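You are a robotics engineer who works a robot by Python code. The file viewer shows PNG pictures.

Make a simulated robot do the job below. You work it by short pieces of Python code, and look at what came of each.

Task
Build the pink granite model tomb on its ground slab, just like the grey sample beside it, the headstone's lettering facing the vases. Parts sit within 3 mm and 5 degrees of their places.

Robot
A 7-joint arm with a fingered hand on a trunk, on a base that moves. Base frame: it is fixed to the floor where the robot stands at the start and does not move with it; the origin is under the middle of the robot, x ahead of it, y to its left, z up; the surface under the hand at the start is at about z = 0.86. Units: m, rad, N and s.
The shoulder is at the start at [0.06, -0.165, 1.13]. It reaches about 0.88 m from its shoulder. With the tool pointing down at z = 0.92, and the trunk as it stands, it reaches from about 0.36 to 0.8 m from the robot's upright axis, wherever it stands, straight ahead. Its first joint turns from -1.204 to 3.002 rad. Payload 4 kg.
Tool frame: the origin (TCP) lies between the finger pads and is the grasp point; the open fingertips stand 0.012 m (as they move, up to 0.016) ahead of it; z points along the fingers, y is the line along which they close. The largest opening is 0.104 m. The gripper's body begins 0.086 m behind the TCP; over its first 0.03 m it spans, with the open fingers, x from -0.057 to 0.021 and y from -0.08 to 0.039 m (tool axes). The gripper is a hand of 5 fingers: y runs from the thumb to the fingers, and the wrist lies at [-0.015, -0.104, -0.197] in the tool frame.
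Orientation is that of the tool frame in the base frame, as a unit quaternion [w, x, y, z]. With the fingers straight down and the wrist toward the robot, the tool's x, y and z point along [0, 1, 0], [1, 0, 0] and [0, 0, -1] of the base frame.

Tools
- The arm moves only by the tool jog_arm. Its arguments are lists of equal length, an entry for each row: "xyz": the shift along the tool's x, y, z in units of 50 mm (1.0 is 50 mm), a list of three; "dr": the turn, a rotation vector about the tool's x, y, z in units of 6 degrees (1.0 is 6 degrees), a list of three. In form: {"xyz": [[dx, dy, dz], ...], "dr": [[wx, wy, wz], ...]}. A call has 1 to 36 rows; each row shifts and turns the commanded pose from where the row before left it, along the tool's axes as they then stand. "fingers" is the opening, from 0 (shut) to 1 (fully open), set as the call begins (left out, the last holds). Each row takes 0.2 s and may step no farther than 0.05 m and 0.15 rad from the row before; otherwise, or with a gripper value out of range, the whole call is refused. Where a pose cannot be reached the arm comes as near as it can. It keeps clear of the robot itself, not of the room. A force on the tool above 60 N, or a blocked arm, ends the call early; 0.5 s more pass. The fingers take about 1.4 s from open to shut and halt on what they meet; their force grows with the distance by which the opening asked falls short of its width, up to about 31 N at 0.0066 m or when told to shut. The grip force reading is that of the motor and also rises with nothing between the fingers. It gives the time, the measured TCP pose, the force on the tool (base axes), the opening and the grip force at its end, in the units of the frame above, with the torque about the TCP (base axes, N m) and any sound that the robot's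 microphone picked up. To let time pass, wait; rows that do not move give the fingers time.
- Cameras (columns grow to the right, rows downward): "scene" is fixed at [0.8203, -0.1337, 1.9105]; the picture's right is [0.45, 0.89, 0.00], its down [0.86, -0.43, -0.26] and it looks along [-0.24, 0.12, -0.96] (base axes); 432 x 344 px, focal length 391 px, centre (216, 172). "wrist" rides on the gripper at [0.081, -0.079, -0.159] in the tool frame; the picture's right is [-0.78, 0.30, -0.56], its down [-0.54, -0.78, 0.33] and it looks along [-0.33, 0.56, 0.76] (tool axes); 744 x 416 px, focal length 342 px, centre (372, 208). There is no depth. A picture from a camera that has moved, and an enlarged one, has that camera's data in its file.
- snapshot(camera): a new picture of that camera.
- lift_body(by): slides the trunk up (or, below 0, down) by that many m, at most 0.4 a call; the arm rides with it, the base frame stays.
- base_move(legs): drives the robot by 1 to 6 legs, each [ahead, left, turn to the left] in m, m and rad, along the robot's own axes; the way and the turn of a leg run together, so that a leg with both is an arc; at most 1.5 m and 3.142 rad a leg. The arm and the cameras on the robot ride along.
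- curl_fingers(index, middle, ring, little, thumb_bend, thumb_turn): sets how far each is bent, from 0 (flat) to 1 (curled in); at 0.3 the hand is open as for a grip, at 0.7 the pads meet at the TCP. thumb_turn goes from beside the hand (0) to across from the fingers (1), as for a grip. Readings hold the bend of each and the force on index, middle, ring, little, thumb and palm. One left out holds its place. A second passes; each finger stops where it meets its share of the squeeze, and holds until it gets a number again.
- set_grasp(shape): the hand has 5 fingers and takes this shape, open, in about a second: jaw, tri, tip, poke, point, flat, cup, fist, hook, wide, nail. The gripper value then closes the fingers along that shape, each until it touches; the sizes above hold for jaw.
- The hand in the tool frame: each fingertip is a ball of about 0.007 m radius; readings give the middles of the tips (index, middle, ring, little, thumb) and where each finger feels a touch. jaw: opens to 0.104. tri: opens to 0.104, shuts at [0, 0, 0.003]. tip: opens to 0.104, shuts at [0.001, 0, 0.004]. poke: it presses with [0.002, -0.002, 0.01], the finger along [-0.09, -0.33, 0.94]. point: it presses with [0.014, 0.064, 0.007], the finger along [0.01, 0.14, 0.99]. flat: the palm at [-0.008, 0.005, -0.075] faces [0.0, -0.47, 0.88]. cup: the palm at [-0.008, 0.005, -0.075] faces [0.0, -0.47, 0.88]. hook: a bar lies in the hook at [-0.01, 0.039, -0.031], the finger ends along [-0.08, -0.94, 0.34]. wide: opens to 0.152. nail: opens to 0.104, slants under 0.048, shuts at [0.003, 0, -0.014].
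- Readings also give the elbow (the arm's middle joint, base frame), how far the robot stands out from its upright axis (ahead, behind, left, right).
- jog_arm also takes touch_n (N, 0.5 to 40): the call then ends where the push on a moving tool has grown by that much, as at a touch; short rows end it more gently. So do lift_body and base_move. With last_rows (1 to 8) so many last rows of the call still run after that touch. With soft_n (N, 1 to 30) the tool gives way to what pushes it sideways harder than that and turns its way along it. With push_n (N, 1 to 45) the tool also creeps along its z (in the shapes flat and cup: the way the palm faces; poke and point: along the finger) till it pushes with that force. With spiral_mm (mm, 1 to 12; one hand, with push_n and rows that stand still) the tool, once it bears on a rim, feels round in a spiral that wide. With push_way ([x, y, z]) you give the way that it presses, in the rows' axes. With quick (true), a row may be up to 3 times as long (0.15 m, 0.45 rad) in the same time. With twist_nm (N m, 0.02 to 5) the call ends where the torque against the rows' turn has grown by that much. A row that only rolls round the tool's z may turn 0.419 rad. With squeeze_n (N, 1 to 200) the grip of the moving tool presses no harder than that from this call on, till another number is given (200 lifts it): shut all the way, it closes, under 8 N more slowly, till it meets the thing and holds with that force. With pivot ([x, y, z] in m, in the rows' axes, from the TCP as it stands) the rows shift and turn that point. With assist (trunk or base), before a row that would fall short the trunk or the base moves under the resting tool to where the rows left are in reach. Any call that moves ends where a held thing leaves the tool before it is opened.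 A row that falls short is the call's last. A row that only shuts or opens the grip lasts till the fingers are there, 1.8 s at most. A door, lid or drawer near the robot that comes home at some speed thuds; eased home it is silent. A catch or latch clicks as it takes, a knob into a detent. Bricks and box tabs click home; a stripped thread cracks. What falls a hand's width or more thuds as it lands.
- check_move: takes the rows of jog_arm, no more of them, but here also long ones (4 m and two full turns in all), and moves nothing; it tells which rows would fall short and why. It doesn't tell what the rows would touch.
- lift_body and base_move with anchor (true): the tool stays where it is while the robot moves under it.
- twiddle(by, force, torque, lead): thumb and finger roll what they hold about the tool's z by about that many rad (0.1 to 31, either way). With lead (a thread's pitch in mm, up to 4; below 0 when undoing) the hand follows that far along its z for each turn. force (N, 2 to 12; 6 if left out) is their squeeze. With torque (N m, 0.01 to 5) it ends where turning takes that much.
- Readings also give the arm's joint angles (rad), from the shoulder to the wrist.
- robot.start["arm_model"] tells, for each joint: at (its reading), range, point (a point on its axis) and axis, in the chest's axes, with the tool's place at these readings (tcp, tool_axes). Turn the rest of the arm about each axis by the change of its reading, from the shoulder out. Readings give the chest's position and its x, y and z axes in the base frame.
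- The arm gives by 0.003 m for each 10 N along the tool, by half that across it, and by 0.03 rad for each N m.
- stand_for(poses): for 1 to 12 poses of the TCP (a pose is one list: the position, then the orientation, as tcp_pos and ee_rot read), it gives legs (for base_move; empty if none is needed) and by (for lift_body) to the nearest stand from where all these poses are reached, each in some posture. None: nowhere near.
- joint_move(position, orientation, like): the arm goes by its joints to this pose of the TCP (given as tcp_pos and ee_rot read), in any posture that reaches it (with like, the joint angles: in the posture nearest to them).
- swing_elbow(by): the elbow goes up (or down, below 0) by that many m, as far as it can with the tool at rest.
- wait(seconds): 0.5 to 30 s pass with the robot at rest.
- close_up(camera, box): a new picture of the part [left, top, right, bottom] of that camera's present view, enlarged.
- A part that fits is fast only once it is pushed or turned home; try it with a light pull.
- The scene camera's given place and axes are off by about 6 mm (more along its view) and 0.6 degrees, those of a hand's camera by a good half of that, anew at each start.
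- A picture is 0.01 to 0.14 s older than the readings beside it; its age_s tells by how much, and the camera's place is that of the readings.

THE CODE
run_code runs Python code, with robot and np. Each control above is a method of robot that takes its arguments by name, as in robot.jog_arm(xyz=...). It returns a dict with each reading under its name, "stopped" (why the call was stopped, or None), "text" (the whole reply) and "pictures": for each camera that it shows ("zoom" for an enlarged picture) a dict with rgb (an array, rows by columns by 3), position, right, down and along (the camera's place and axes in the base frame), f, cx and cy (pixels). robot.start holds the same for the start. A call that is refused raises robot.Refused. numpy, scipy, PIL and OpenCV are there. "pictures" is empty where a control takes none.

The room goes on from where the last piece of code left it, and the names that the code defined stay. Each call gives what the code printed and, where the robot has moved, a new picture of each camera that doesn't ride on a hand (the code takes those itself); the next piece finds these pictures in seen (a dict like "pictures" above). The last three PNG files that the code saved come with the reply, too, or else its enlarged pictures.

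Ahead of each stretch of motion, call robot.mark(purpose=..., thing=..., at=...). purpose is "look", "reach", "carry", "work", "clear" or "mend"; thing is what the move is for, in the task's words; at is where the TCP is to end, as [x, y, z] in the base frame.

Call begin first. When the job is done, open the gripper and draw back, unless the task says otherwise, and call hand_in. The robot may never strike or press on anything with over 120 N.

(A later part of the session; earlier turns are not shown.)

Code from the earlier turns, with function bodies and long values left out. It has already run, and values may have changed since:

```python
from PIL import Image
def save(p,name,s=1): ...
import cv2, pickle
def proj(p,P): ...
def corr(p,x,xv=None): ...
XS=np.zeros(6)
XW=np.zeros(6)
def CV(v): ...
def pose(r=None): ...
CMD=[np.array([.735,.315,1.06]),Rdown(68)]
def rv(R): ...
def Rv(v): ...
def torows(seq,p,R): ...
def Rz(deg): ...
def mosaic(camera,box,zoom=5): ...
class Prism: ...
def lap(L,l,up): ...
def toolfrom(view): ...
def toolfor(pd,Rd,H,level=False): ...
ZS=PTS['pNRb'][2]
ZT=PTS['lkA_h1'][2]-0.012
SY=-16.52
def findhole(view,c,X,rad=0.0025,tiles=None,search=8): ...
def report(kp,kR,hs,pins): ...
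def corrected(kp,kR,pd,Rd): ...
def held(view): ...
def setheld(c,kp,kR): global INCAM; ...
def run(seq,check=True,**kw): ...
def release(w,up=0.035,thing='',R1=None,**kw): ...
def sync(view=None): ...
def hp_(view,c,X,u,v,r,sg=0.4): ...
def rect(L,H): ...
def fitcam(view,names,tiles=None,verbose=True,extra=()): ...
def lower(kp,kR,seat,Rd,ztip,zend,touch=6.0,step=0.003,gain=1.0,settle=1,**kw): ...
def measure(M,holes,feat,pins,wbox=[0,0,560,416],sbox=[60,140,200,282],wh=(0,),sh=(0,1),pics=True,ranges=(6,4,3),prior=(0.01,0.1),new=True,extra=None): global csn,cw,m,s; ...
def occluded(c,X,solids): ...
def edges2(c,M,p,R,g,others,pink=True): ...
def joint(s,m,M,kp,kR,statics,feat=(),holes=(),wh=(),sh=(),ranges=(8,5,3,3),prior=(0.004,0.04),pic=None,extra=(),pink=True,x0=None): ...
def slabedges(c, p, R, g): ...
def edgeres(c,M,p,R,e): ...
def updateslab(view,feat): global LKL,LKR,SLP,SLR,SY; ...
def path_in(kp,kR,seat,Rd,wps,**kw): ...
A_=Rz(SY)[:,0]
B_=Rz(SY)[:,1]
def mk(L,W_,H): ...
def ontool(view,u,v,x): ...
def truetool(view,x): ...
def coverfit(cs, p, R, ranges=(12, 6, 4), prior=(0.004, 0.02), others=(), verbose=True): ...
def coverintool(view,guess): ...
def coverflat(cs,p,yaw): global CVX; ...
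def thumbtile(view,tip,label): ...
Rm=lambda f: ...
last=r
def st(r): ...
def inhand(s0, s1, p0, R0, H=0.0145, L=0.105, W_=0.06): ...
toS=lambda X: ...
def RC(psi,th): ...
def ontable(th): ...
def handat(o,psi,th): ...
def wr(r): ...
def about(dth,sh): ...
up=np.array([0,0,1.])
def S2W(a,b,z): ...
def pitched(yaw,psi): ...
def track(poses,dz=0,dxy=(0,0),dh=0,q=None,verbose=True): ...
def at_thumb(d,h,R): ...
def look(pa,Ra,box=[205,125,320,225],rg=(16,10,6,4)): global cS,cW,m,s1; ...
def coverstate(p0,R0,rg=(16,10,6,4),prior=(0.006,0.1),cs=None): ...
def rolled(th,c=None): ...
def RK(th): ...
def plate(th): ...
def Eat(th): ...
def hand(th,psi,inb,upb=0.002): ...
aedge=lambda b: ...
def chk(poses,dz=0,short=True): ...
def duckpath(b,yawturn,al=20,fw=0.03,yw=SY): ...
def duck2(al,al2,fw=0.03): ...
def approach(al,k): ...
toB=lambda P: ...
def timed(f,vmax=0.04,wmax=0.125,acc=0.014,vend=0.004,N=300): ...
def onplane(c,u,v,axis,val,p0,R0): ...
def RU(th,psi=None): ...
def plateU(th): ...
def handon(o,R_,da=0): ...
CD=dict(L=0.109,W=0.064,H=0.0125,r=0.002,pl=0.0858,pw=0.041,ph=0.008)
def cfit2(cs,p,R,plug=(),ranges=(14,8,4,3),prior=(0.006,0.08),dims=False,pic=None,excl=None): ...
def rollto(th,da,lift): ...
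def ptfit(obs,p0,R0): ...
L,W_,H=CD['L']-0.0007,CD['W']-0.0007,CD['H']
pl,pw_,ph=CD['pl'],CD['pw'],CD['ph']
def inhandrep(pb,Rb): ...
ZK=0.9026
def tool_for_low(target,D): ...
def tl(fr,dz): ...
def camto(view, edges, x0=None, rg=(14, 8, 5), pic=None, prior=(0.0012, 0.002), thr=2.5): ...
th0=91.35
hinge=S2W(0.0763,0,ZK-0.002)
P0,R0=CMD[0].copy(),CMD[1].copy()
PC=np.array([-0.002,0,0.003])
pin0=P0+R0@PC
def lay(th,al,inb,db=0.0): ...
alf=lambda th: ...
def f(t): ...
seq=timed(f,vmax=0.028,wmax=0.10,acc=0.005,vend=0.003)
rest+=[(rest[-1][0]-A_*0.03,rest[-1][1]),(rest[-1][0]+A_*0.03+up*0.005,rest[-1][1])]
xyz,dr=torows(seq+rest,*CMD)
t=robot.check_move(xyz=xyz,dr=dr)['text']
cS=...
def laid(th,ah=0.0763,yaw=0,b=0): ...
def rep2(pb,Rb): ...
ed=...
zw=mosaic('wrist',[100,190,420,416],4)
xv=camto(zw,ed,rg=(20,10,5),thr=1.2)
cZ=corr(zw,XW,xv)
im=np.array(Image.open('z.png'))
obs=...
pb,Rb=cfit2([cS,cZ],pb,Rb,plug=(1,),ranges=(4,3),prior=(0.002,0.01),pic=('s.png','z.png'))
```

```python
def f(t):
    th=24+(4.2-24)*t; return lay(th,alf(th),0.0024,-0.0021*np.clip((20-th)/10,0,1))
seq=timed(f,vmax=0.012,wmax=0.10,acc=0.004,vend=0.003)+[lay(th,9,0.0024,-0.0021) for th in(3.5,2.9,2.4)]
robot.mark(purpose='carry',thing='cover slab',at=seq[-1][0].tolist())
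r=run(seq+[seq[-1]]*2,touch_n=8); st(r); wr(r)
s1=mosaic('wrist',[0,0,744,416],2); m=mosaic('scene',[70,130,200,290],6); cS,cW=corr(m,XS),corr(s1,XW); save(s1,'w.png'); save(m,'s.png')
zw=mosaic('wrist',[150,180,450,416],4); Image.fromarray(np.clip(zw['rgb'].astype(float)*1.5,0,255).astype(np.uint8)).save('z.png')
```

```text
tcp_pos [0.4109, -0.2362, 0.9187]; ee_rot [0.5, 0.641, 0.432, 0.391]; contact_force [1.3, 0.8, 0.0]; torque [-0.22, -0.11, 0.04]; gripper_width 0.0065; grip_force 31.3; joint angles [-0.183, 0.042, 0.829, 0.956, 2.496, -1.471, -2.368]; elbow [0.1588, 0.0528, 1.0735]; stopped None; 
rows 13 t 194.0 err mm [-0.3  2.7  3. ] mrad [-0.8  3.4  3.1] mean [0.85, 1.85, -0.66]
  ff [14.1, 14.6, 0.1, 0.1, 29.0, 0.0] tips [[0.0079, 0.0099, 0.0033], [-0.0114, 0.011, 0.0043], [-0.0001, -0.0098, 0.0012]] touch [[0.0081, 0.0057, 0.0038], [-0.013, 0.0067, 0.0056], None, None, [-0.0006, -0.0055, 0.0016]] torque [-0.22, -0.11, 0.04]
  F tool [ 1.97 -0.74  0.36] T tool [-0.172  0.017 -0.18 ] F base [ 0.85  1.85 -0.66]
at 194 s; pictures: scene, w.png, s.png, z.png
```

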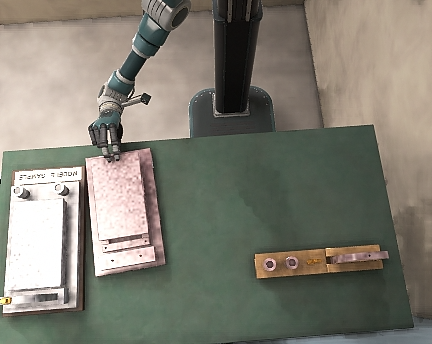

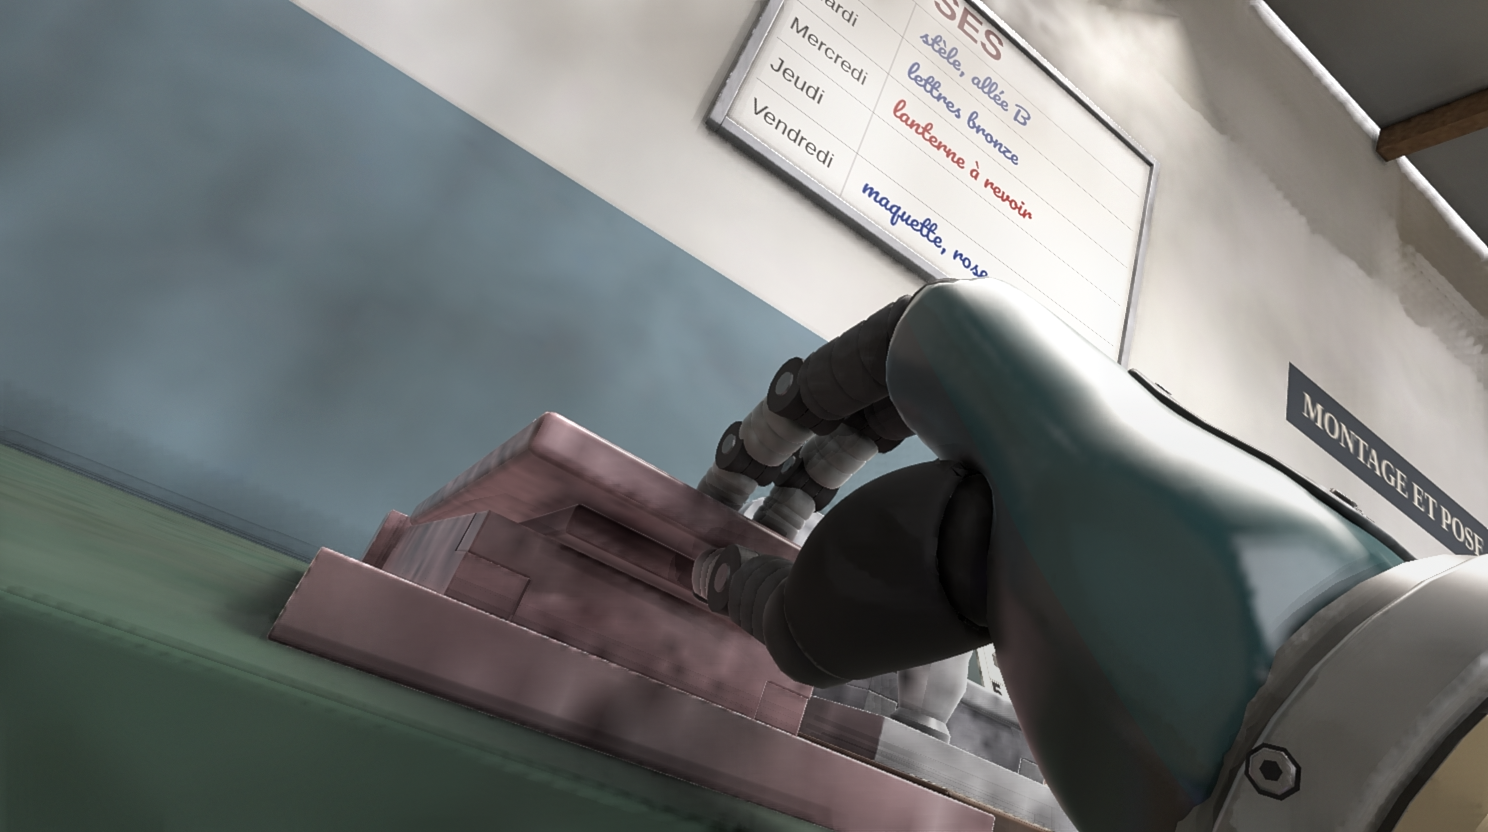

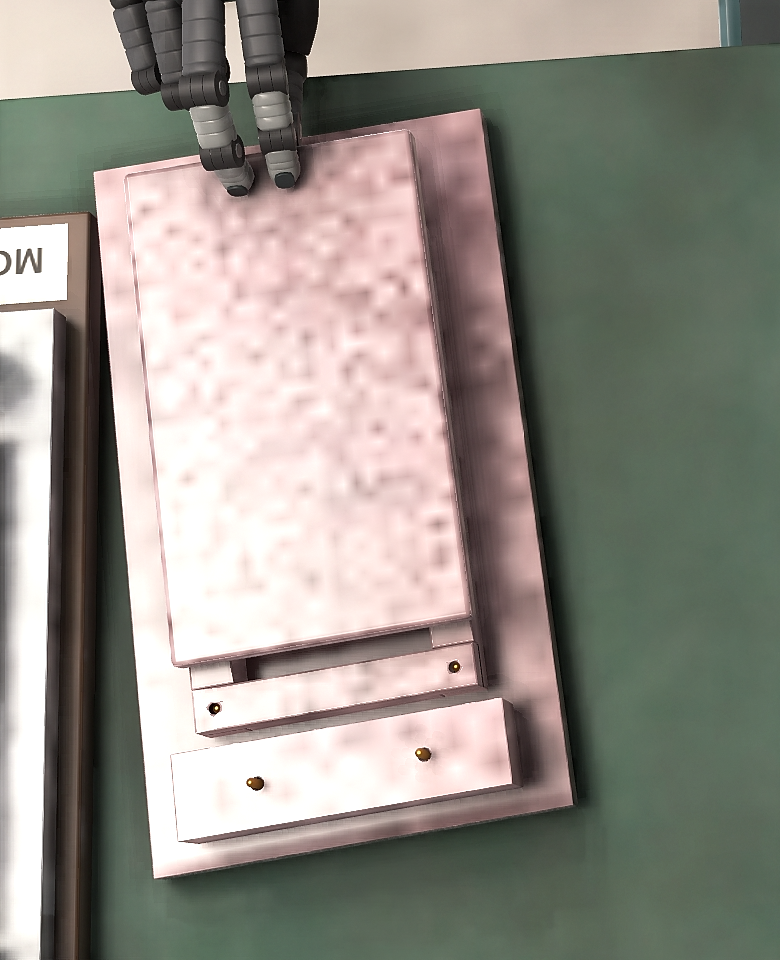

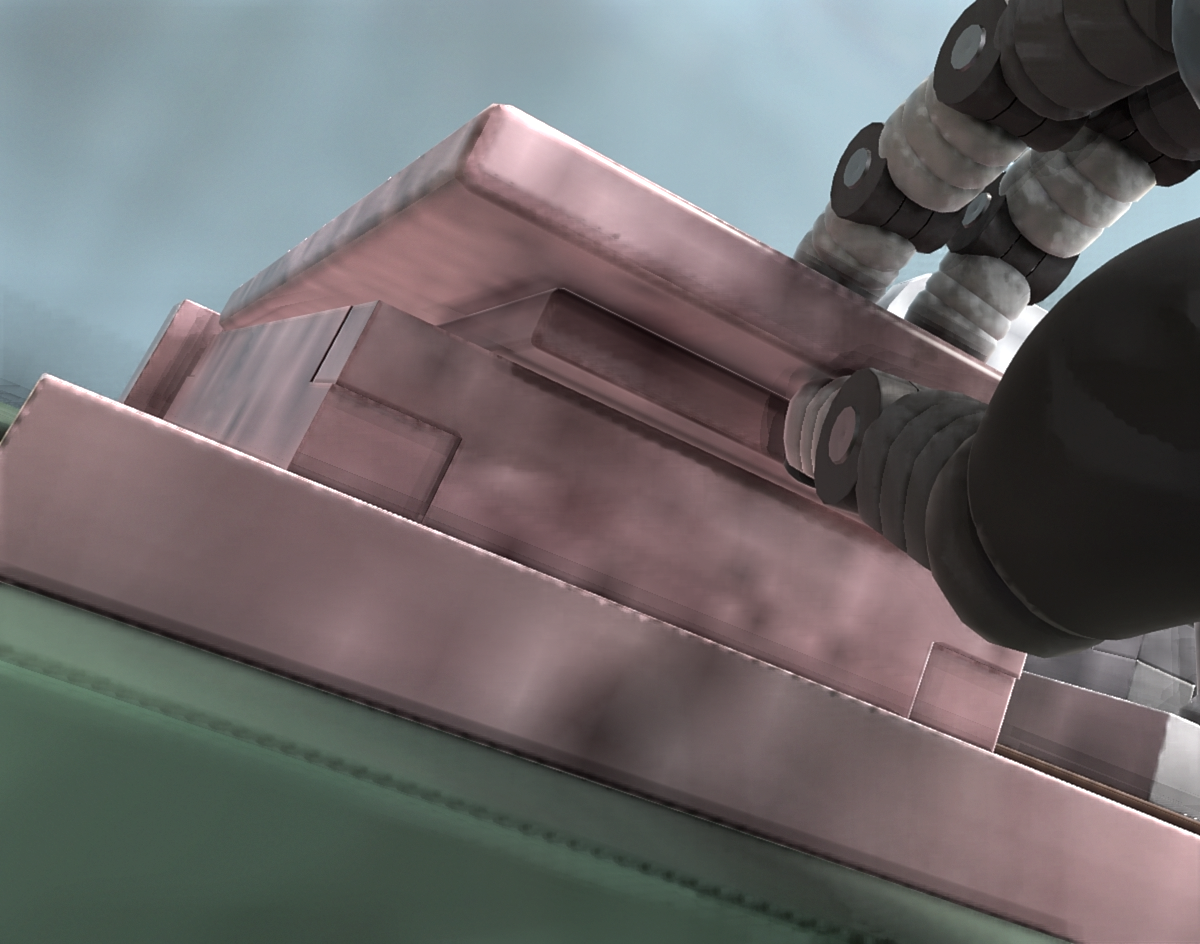

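```python
ed=[((-0.105,0.058,ZK),(-0.105,0.046,ZK)),((-0.16,0.085,ZS),(-0.16,-0.06,ZS)),((-0.105,0.0601,ZK-0.002),(-0.105,0.0601,ZS+0.006)),((-0.16,0.09,ZS-0.002),(-0.16,0.09,ZT+0.002)),((-0.105,-0.0601,ZK-0.013),(-0.105,-0.0601,ZS+0.006)),((-0.16,0.085,ZT),(-0.16,0.0,ZT)),((-0.105,0.042,ZK-0.013),(-0.105,0.042,ZS+0.006)),((-0.105,-0.042,ZK-0.013),(-0.105,-0.042,ZS+0.006))]
xv=camto(zw,ed,rg=(22,10,5),thr=1.0); cZ=corr(zw,XW,xv)
obs=[(cZ,[L,-W_,H-0.0007],497,104),(cZ,[-L,-W_,0.0007],221,324),(cZ,[pl,-pw_,0],558,289),(cZ,[pl,-pw_,-ph],530,343),(cS,[L,-W_,H-0.0007],411,130),(cS,[L,W_,H-0.0007],125,174),(cS,[-L,W_,H],172,660),(cS,[-L,-W_,H],470,613)]
pb,Rb=ptfit(obs,*laid(2.8)); rep2(pb,Rb); inhandrep(pb,Rb)
pb,Rb=cfit2([cS,cZ],pb,Rb,plug=(1,),ranges=(4,3),prior=(0.001,0.01),pic=('s.png','z.png')); rep2(pb,Rb); inhandrep(pb,Rb)
p,R=pose(); print([(toS(p+R@np.array(t))*1000).round(1).tolist() for t in last['fingertips']])
```

```text
cam [ 2.46  1.86  0.82 -1.54  0.2  -0.11] [(14, -0.2), (13, -0.7), (14, -1.5), (1, -2.1), (14, -1.0), (9, 0.4), (14, 2.5), (14, 1.0)]
pt res [-0.6 -2.6 -0.8 -1.  -1.   1.5  1.5  2.  -0.4 -2.9 -0.1 -2.1 -1.7  3.9  0.1  1.8]
  plug corners (head L,R; foot L,R) [[54.3, 40.3, -6.4], [53.5, -41.7, -6.7], [-117.2, 41.8, 1.4], [-117.9, -40.2, 1.0]]
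  plate ends [[77.4, -1.0, 0.4], [-140.4, 1.0, 10.2]]
tips in cover [[96.8, -6.6, 18.0], [96.1, 12.7, 17.6], [102.0, -0.0, -1.7]] low corners [array([0.078 , 0.063 , 0.9033]), array([ 0.0768, -0.065 ,  0.9027])]
heading of lower edge - (SY+90) -0.53 roll 0.26 theta 2.59
  n 134 [0.34 0.75]  n 33 [0.88 3.17]  n 58 [1.35 2.4 ]
 cover S [-0.0307 -0.0002  0.908 ] ypr [-0.37 -2.76 -0.23] sd [0.1  0.07 0.09 1.94 0.99 1.07] 
  plug corners (head L,R; foot L,R) [[54.8, 40.3, -6.5], [54.3, -41.7, -6.9], [-116.6, 41.4, 1.7], [-117.1, -40.6, 1.4]]
  plate ends [[78.1, -0.8, 0.2], [-139.6, 0.5, 10.7]]
tips in cover [[97.5, -7.0, 17.5], [96.9, 12.3, 17.2], [102.7, -0.4, -2.1]] low corners [array([0.0786, 0.0632, 0.903 ]), array([ 0.0777, -0.0648,  0.9025])]
heading of lower edge - (SY+90) -0.38 roll 0.23 theta 2.76
[[-127.3, 7.4, 928.3], [-126.8, -11.9, 927.8], [-199.6, -22.5, 925.7], [-204.1, -34.9, 925.3], [-133.4, 0.9, 908.9]]
at 194 s; pictures: s.png, z.png
```

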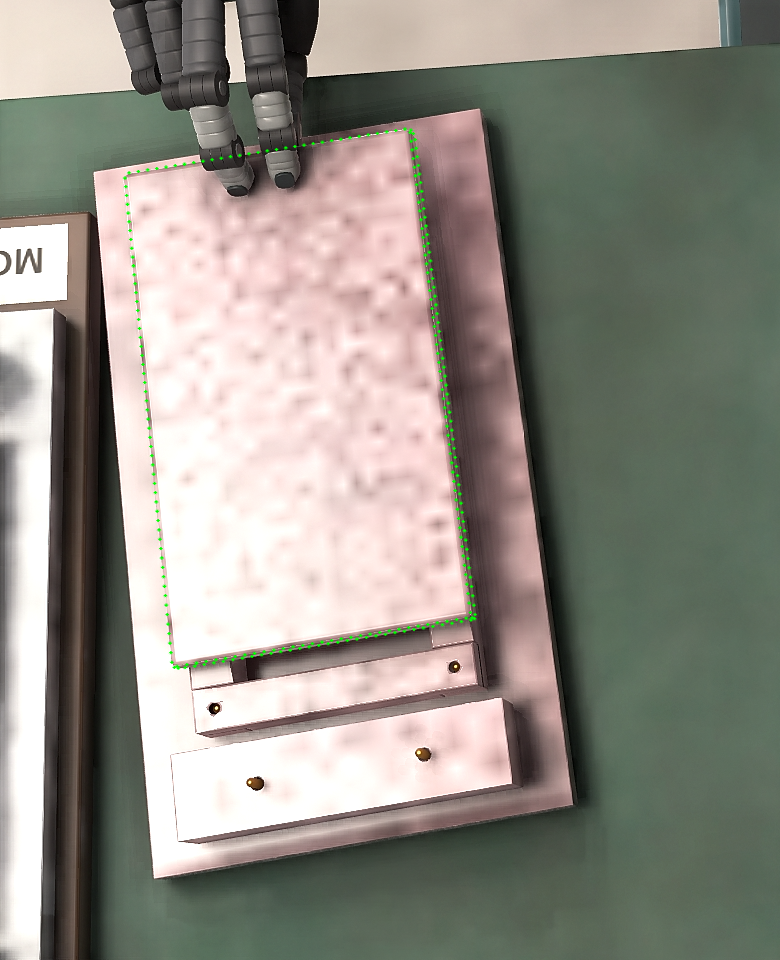

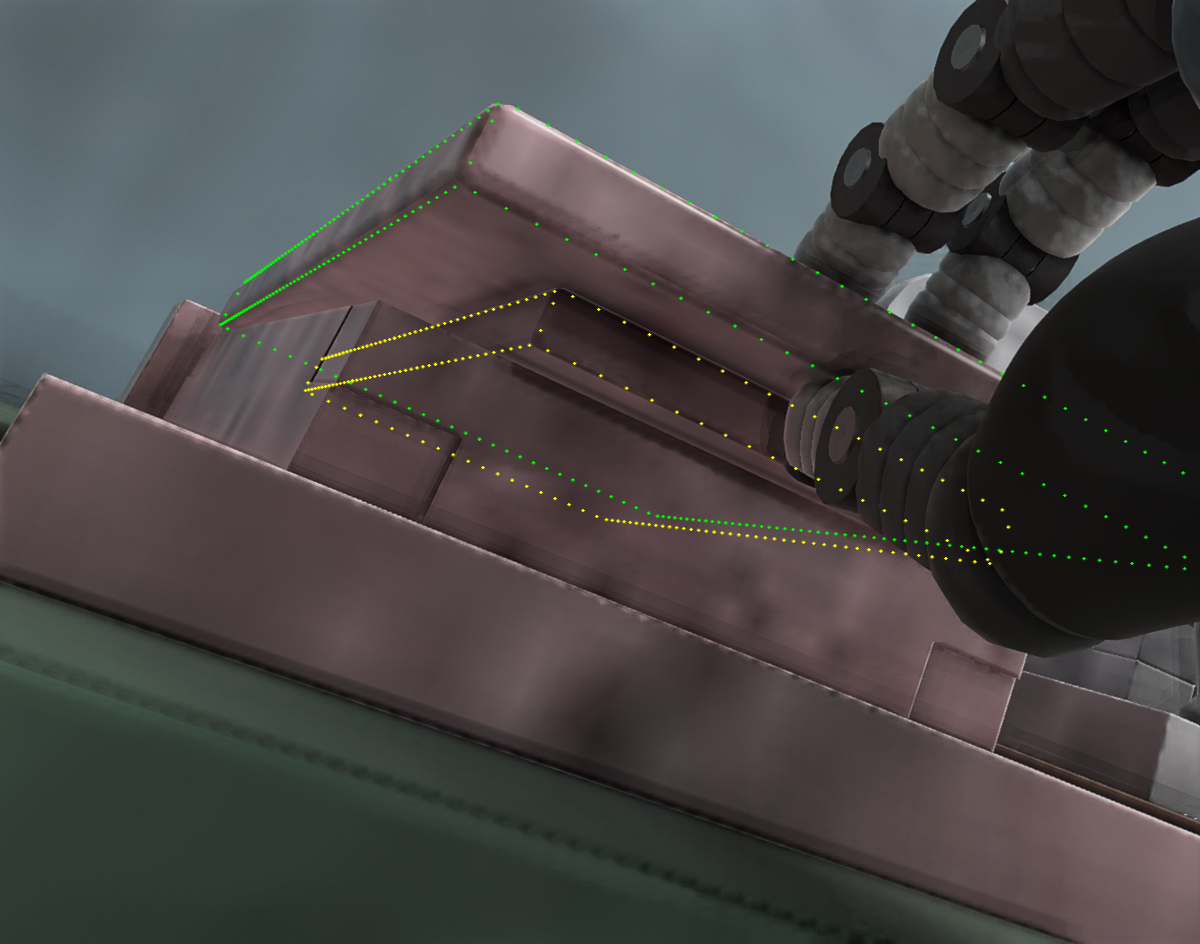

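```python
p,R=pose(); p2,R2=toolfrom(s1); print(p-CMD[0],p2-CMD[0]); CMD[0]=(p+p2)/2
P0=CMD[0].copy(); R0=CMD[1]
seq=[(P0+A_*a/1000+up*z/1000,R0) for a,z in((0,0),(-3,0.5),(-10,2),(-16,5),(-17.5,10),(-17,13))]
robot.mark(purpose='clear',thing='cover slab',at=seq[-1][0].tolist())
r=run(seq,fingers=0.2); st(r); wr(r)
p,R=pose(); tt=toS(p+R@np.array(last['fingertips'][4])); print('thumb',tt)
s1=mosaic('wrist',[150,130,450,416],3); save(s1,'w.png'); m=mosaic('scene',[70,130,200,290],6); cS=corr(m,XS); save(m,'s.png')
pb,Rb=cfit2([cS],pb,Rb,ranges=(6,4,3),prior=(np.array([0.003,0.003,0.0005]),np.array([0.003,0.003,0.02]))); rep2(pb,Rb)
```

```text
[-0.0003  0.0027  0.003 ] [-0.0003  0.0008  0.0027]
tcp_pos [0.3963, -0.2323, 0.9273]; ee_rot [0.5, 0.643, 0.43, 0.39]; contact_force [-0.6, -0.4, -0.8]; torque [0.0, -0.03, -0.06]; gripper_width 0.0231; grip_force 0.1; joint angles [-0.232, 0.014, 0.846, 1.042, 2.496, -1.456, -2.327]; elbow [0.1478, 0.0662, 1.0754]; stopped None; 
rows 6 t 198.0 err mm [ 1.7 -0.1 -4.3] mrad [ 1.9  4.2 -2.2] mean None
  ff [0.0, 0.0, 0.0, 0.0, 0.0, 0.1] tips [[0.0077, 0.0166, 0.0033], [-0.0082, 0.0178, 0.0034], [0.0007, -0.019, 0.0039]] touch None torque [0.0, -0.03, -0.06]
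  F tool [-0.63 -0.83 -0.28] T tool [-0.033 -0.055  0.021] F base [-0.6 -0.4 -0.8]
thumb [-0.1476  0.0019  0.908 ]
  n 148 [0.36 0.95]
 cover S [-0.0322 -0.0023  0.9015] ypr [-0.61 -4.05 -4.2 ] sd [0.26 0.16 0.89 5.38 3.25 1.46] 
  plug corners (head L,R; foot L,R) [[53.5, 38.2, -12.1], [52.2, -43.6, -18.1], [-117.7, 40.0, 0.0], [-119.0, -41.7, -6.0]]
  plate ends [[76.5, -3.5, -8.7], [-140.9, -1.2, 6.6]]
at 198 s; pictures: scene, w.png, s.png
```

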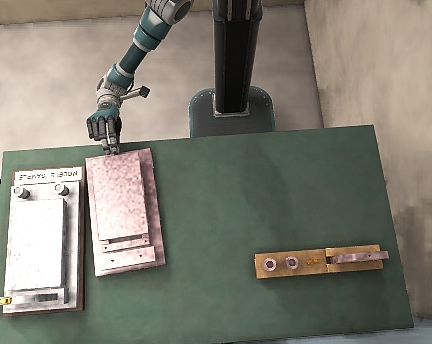

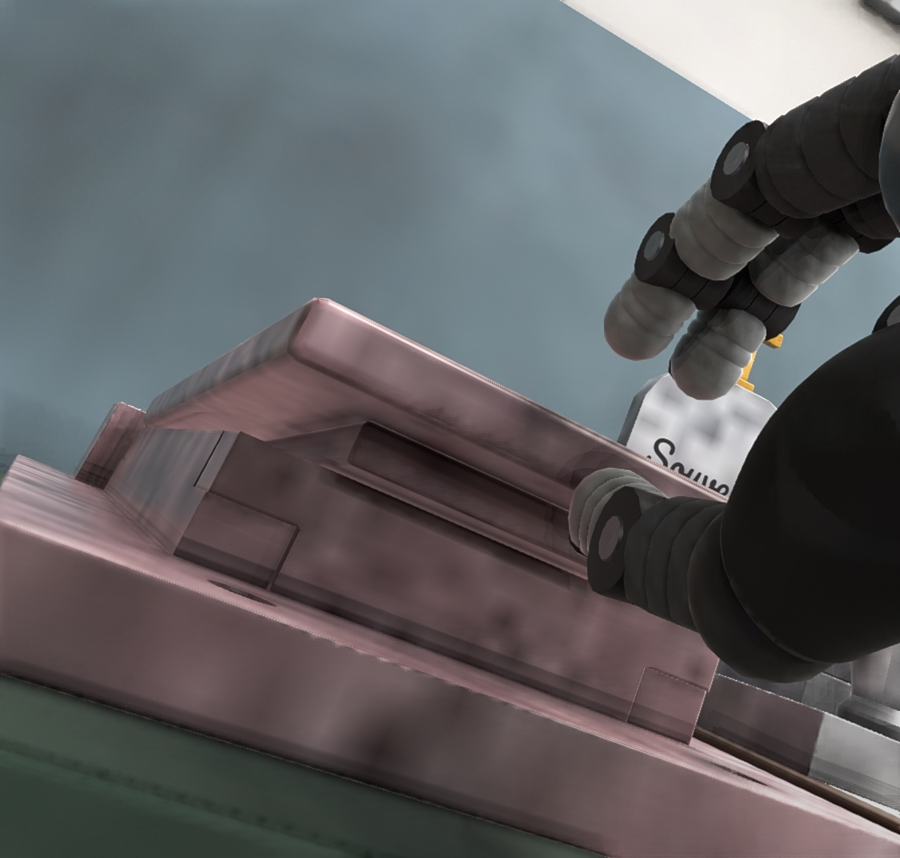

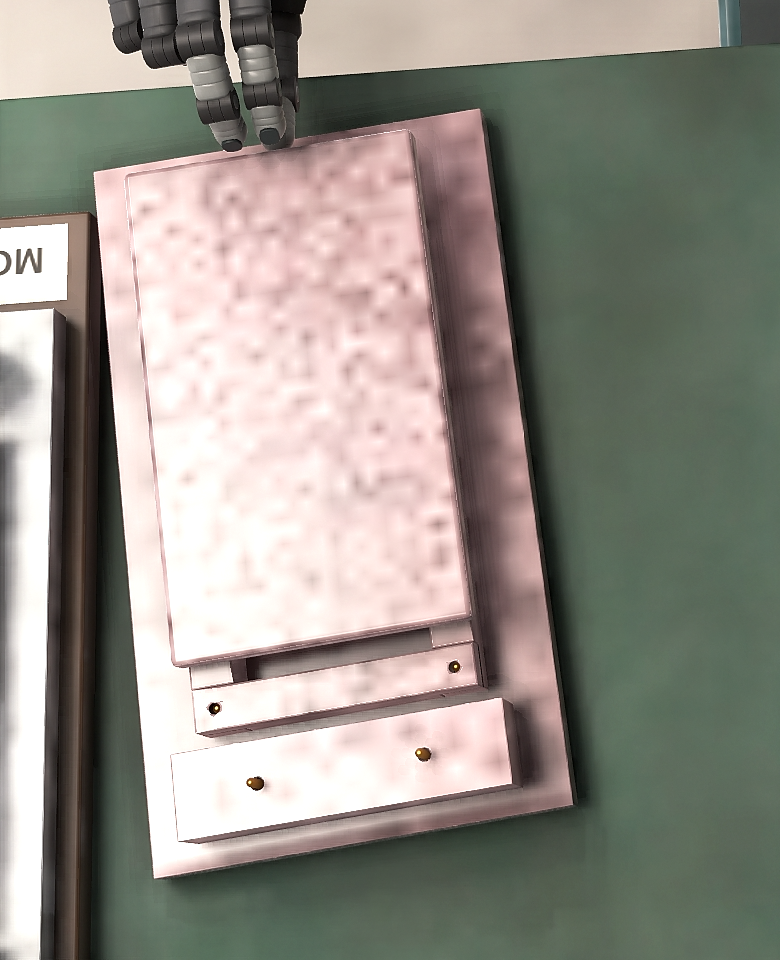

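```python
p2,R2=toolfrom(s1); CMD[0]=(p+p2)/2; print(p,p2); P0=CMD[0].copy(); t0=toS(P0+R@np.array([0,-0.019,0.0035])); print(t0)
def th_at(a,z,b=0.0005): return P0+A_*(a-t0[0])+B_*(b-t0[1])+up*(z-t0[2]),R0
seq=[th_at(-0.1495,0.9125),th_at(-0.148,0.916)]+[th_at(a,0.916-0.001*(a+0.148)/0.035) for a in(-0.144,-0.139,-0.134,-0.129,-0.1245,-0.1205,-0.1175,-0.115,-0.1132)]; seq+=[seq[-1]]*2
robot.mark(purpose='work',thing='cover slab',at=seq[-1][0].tolist())
r=run(seq,touch_n=11); st(r); wr(r); print(r['text'][-200:] if 'sound' in r['text'] else 'no sound')
p,R=pose(); tt=toS(p+R@np.array(last['fingertips'][4])); print('thumb',tt)
s1=mosaic('wrist',[100,130,450,416],3); save(s1,'w.png'); m=mosaic('scene',[70,130,200,290],6); cS=corr(m,XS); save(m,'s.png')
```

```text
[ 0.3963 -0.2323  0.9273] [ 0.3953 -0.232   0.9294]
[-0.1486  0.0012  0.9091]
tcp_pos [0.4081, -0.2373, 0.9347]; ee_rot [0.498, 0.644, 0.43, 0.389]; contact_force [-2.3, -0.3, -0.1]; torque [0.0, 0.03, 0.0]; gripper_width 0.0213; grip_force 0.1; joint angles [-0.218, 0.005, 0.848, 1.073, 2.477, -1.422, -2.307]; elbow [0.1519, 0.0641, 1.074]; stopped stopped in row 8: the force on the tool changed by as much as was asked; the commanded pose now lies on the row's line, as far along as the tool got; 
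rows 13 t 200.0 err mm [-0.2 -0.6 -0.2] mrad [ 4.6  8.  -2.5] mean None
  ff [0.0, 0.0, 0.0, 0.0, 3.2, 0.0] tips [[0.0077, 0.0166, 0.0033], [-0.0082, 0.0178, 0.0034], [-0.0014, -0.0188, 0.0027]] touch [None, None, None, None, [-0.0017, -0.0181, 0.0105]] torque [0.0, 0.03, 0.0]
  F tool [-1.04 -0.44 -2.03] T tool [ 0.028 -0.004 -0.009] F base [-2.3 -0.3 -0.1]
no sound
thumb [-0.1362 -0.0015  0.9157]
at 200 s; pictures: scene, w.png, s.png
```

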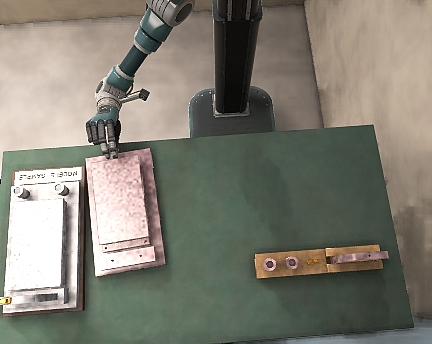

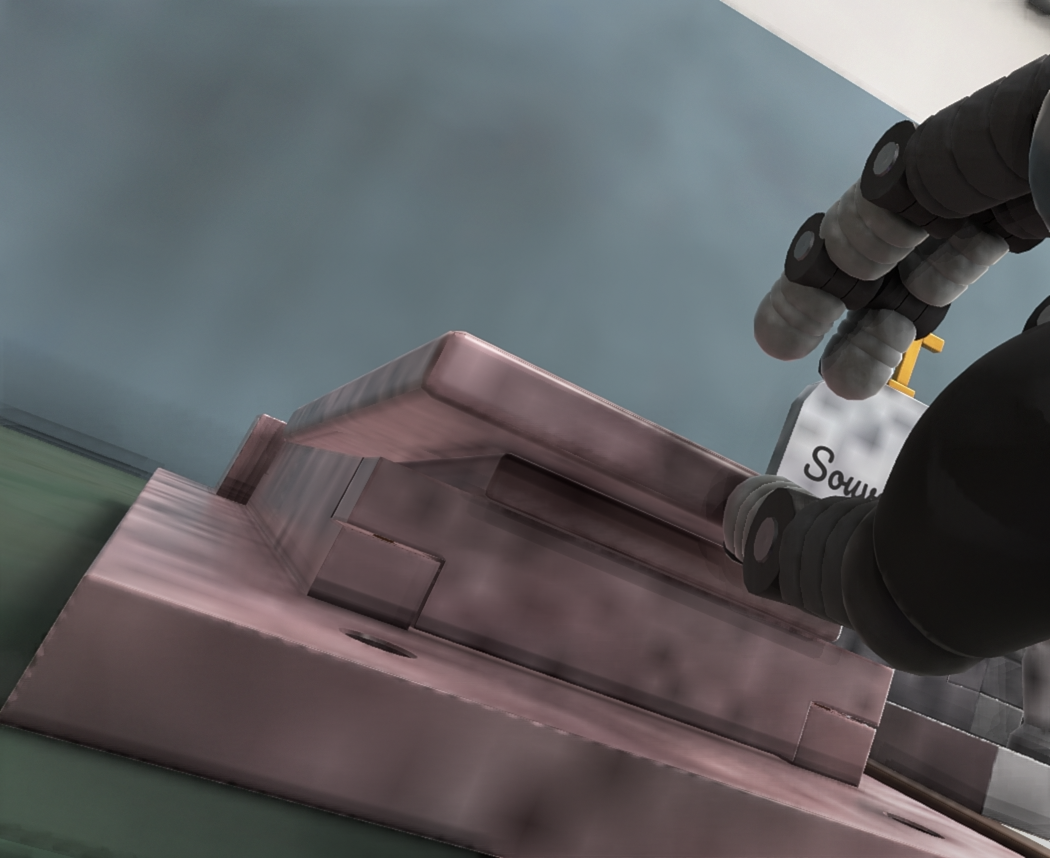

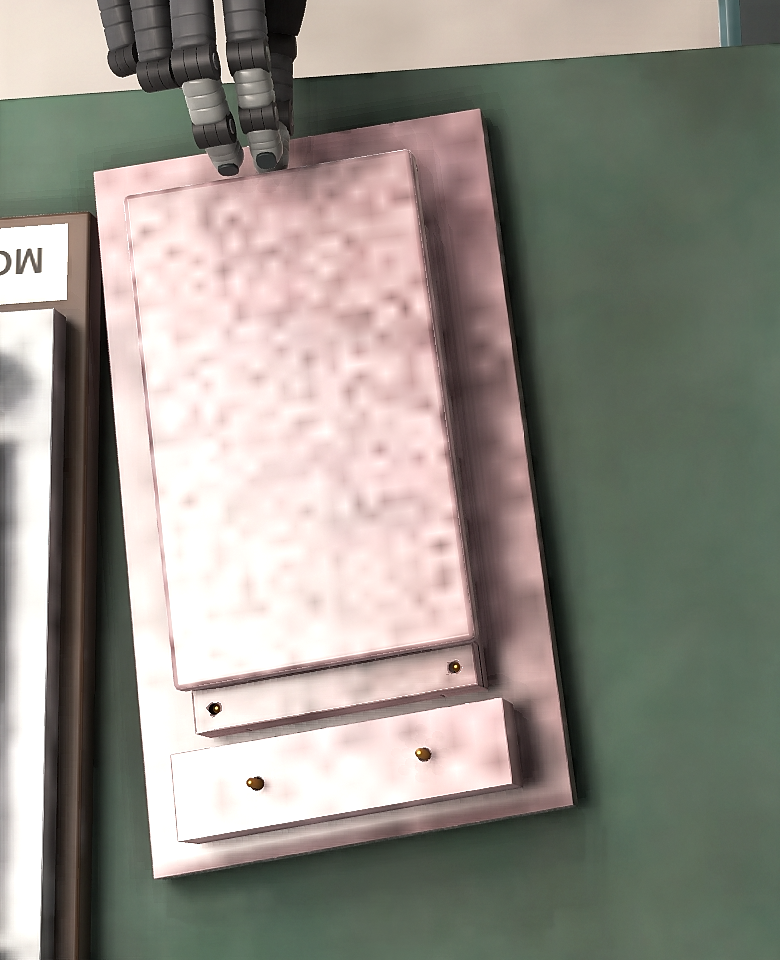

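```python
p,R=pose(); p2,R2=toolfrom(s1); CMD[0]=(p+p2)/2; CMD[1]=Rv((rv(R@CMD[1].T)+rv(R2@CMD[1].T))/2*0.7)@CMD[1]; print(toS(CMD[0]),toS(CMD[0]+CMD[1]@[0,-0.0188,0.003]))
aT=toS(CMD[0]+CMD[1]@[0,-0.0188,0.003])[0]
Rn=pitched(SY-1,-75); TT=np.array([0,-0.008,0.003]); FT_=np.array([0,0.007,0.004]); print('fingers rel thumb',Rz(-SY)@Rn@(FT_-TT))
def notch(da,zf,R_=Rn): return S2W(aT+da,0,0)-(R_@TT)*[1,1,0]+up*(zf-(R_@FT_)[2]),R_
Rm=CMD[1]@Rv(rv(CMD[1].T@Rn)*0.5)
seq=[notch(-0.004,0.9395,Rm),notch(-0.0035,0.9365),notch(-0.002,0.9345)]
robot.mark(purpose='work',thing='cover slab',at=notch(0,0.925)[0].tolist())
r=run(seq,fingers=0.0); st(r); wr(r)
p,R=pose(); print([(toS(p+R@np.array(last['fingertips'][i]))*1000).round(1).tolist() for i in(0,1,4)])
s1=mosaic('wrist',[100,130,450,416],3); save(s1,'w.png'); print(toS(p),toS(toolfrom(s1)[0]),toS(CMD[0]))
```

```text
[-0.1352 -0.0016  0.9345] [-0.136  -0.0002  0.9156]
fingers rel thumb [ 0.0048 -0.0001  0.0142]
tcp_pos [0.404, -0.2339, 0.9296]; ee_rot [0.492, 0.638, 0.467, 0.364]; contact_force [-0.6, 0.2, 0.2]; torque [0.01, 0.04, 0.01]; gripper_width 0.0; grip_force 18.2; joint angles [-0.241, 0.021, 0.838, 1.096, 2.428, -1.412, -2.334]; elbow [0.1448, 0.0641, 1.0758]; stopped None; 
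rows 3 t 201.8 err mm [-0.9  0.8  0.8] mrad [ 2.2 -9.5  7. ] mean None
  ff [0.0, 0.0, 0.0, 0.0, 1.0, 0.0] tips [[0.0095, 0.0033, 0.004], [-0.0096, 0.0038, 0.0037], [-0.0005, -0.0079, 0.0032]] touch [None, None, None, None, [0.0016, -0.0052, 0.0061]] torque [0.01, 0.04, 0.01]
  F tool [ 0.01  0.04 -0.66] T tool [ 0.041  0.009 -0.005] F base [-0.6  0.2  0.2]
[[-135.2, 10.0, 931.8], [-135.5, -9.1, 932.3], [-138.8, 0.1, 921.1]]
[-0.14    0.0005  0.9296] [-0.1387 -0.      0.9301] [-0.1388  0.      0.9288]
at 202 s; pictures: scene, w.png
```

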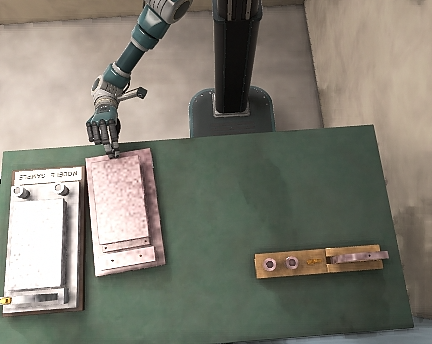

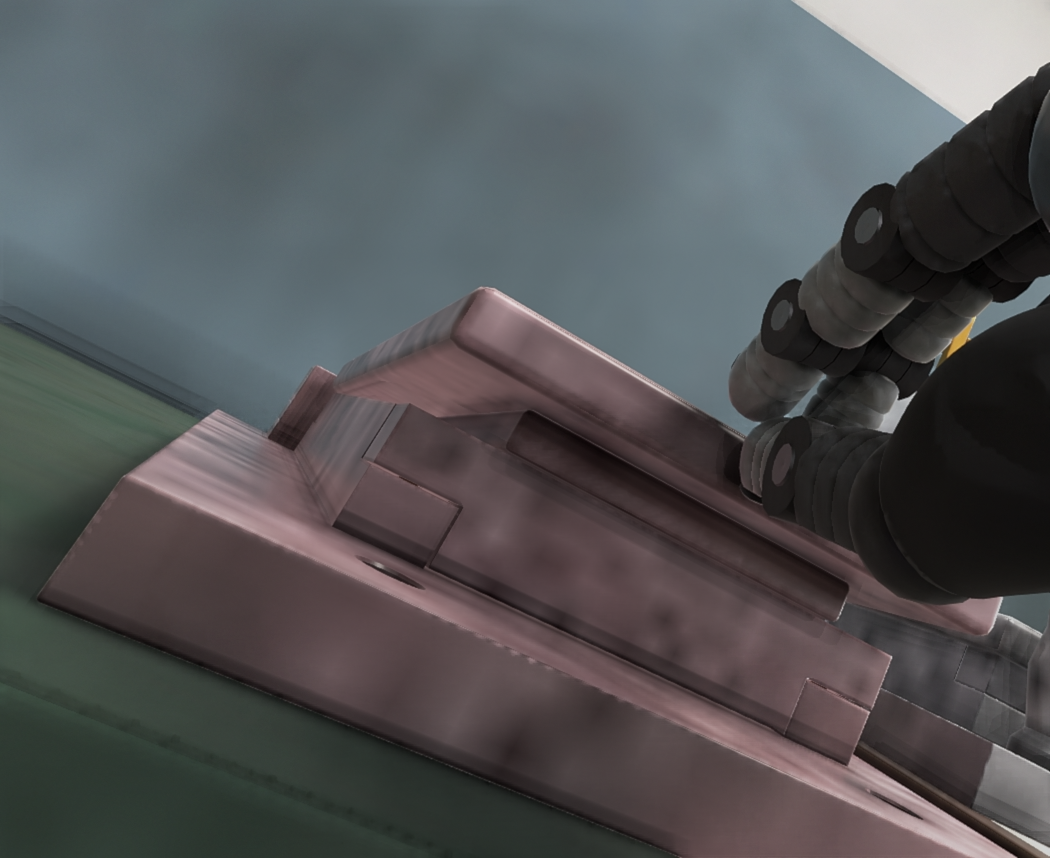

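```python
p,R=pose(); p2,R2=toolfrom(s1); CMD[0]=(p+p2)/2
FT_=np.array([0,0.0036,0.0038]); Rk=lambda d:pitched(SY-1,-90+d)
print('fingers rel thumb',Rz(-SY)@Rk(40)@(FT_-TT))
seq=[notch(-0.002,0.9335,Rk(19)),notch(-0.002,0.9345,Rk(25.5)),notch(-0.0015,0.9345,Rk(32)),notch(-0.001,0.934,Rk(37.5)),notch(-0.0005,0.9325,Rk(40))]+[notch(-0.0005,z,Rk(40)) for z in(0.9305,0.9285,0.9265,0.9245,0.9228)]; seq+=[seq[-1]]*2
robot.mark(purpose='work',thing='cover slab',at=seq[-1][0].tolist())
r=run(seq,touch_n=32); st(r); wr(r)
p,R=pose(); print([(toS(p+R@np.array(last['fingertips'][i]))*1000).round(1).tolist() for i in(0,1,4)])
s1=mosaic('wrist',[100,130,450,416],3); save(s1,'w.png'); m=mosaic('scene',[70,130,200,290],6); cS=corr(m,XS); save(m,'s.png')
```

```text
fingers rel thumb [ 0.0081 -0.0001  0.0084]
tcp_pos [0.4075, -0.2356, 0.9306]; ee_rot [0.346, 0.728, 0.535, 0.254]; contact_force [-3.0, -0.5, 17.0]; torque [-0.05, -0.1, -0.02]; gripper_width 0.0; grip_force 4.5; joint angles [-0.449, 0.035, 0.703, 1.546, 2.138, -0.881, -1.984]; elbow [0.0862, 0.09, 1.0995]; stopped None; 
rows 12 t 204.4 err mm [-2.4  0.7  8.1] mrad [ -4.7 -13.6   6.8] mean [-2.56, 0.16, 16.42]
  ff [0.1, 16.7, 0.0, 0.1, 0.0, 0.0] tips [[0.0087, 0.0055, 0.0049], [-0.0085, 0.002, 0.0035], [0.0016, 0.0025, -0.0003]] touch [None, [-0.0053, 0.0008, 0.0065], None, None, None] torque [-0.05, -0.1, -0.02]
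  F tool [ -0.62  11.16 -12.3 ] T tool [-0.11  -0.027 -0.001] F base [-2.56  0.16 16.42]
[[-128.8, 8.5, 931.8], [-132.2, -8.6, 929.9], [-134.8, 1.5, 932.7]]
at 204 s; pictures: scene, w.png, s.png
```

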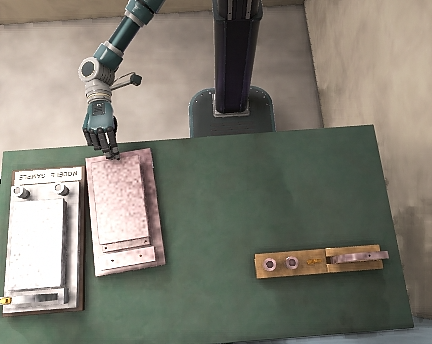

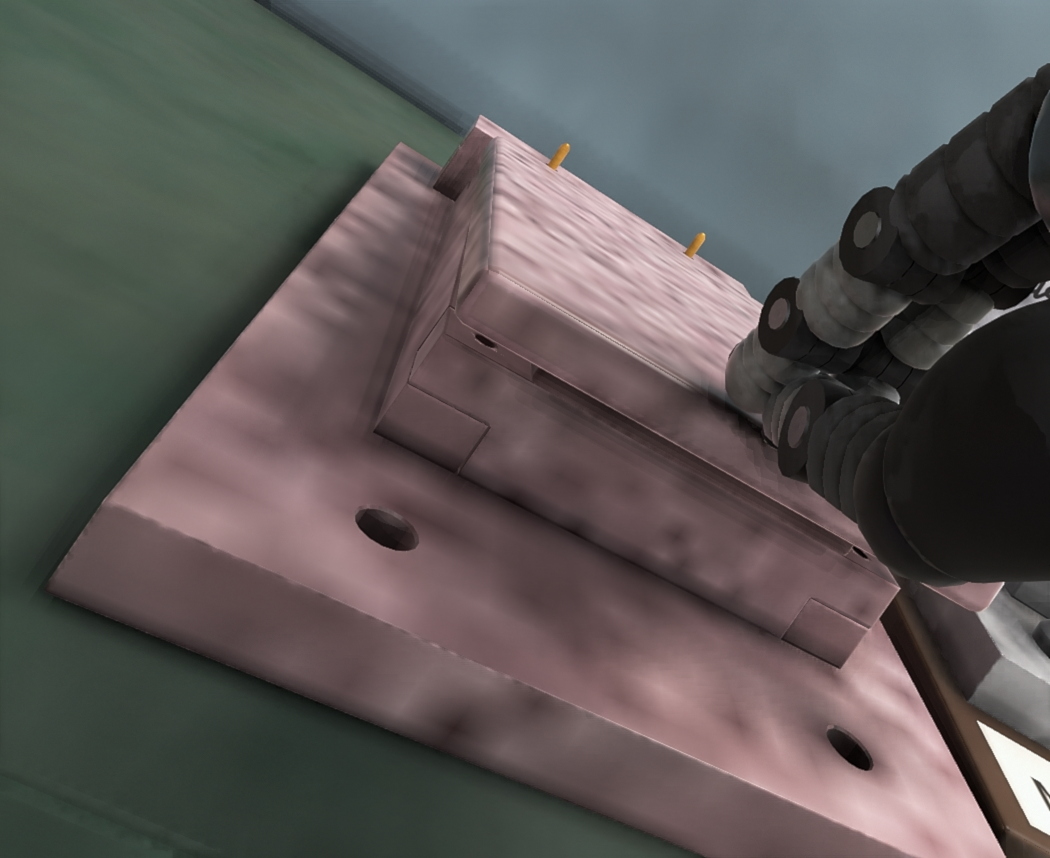

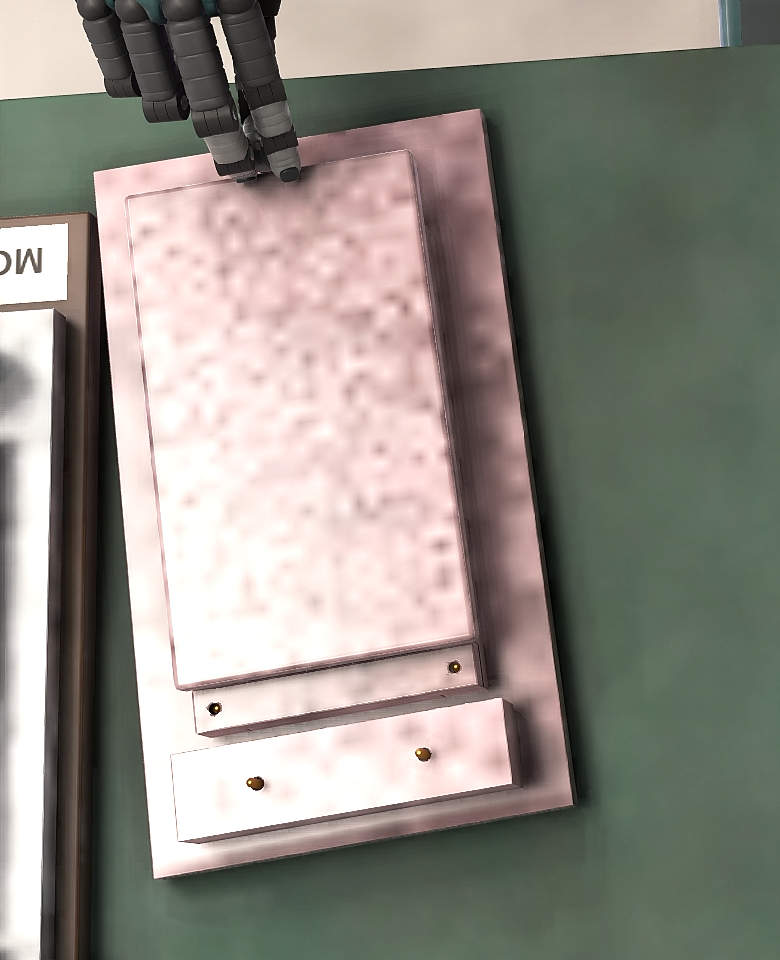

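```python
P0=CMD[0].copy(); R0=CMD[1]
seq=[(P0+A_*a/1000-up*z/1000,R0) for z,a in((2,0.3),(4,0.6),(5.5,1.5),(6.7,3.5),(7.5,5.5),(8,7.2))]; seq+=[seq[-1]]*2
robot.mark(purpose='work',thing='cover slab',at=seq[-1][0].tolist())
r=run(seq,touch_n=24); st(r); wr(r)
p,R=pose(); print([(toS(p+R@np.array(last['fingertips'][i]))*1000).round(1).tolist() for i in(0,1,4)])
m0=m; s1=mosaic('wrist',[100,130,450,416],3); save(s1,'w.png'); m=mosaic('scene',[70,130,200,290],6); cS=corr(m,XS); save(m,'s.png')
```

```text
tcp_pos [0.4123, -0.238, 0.9273]; ee_rot [0.349, 0.727, 0.533, 0.255]; contact_force [-7.2, 3.4, 27.9]; torque [-0.02, -0.09, 0.02]; gripper_width 0.0; grip_force 4.9; joint angles [-0.426, 0.04, 0.702, 1.522, 2.136, -0.887, -1.991]; elbow [0.0927, 0.0846, 1.0972]; stopped None; 
rows 8 t 206.3 err mm [-4.5  0.4 12.8] mrad [ -7.7 -20.1   4.2] mean [-9.74, 2.94, 28.32]
  ff [0.0, 20.2, 0.0, 0.1, 29.9, 0.0] tips [[0.0099, 0.0065, 0.0053], [-0.0089, 0.0049, 0.0045], [0.001, 0.0038, -0.0001]] touch [None, [-0.0049, 0.0025, 0.0097], None, None, [0.0018, 0.0014, 0.0034]] torque [-0.02, -0.09, 0.02]
  F tool [ -0.17  15.71 -25.66] T tool [-0.092  0.021 -0.006] F base [-9.74  2.94 28.32]
[[-122.5, 8.8, 929.0], [-124.4, -10.0, 928.3], [-128.5, -0.0, 930.3]]
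at 206 s; pictures: scene, w.png, s.png
```

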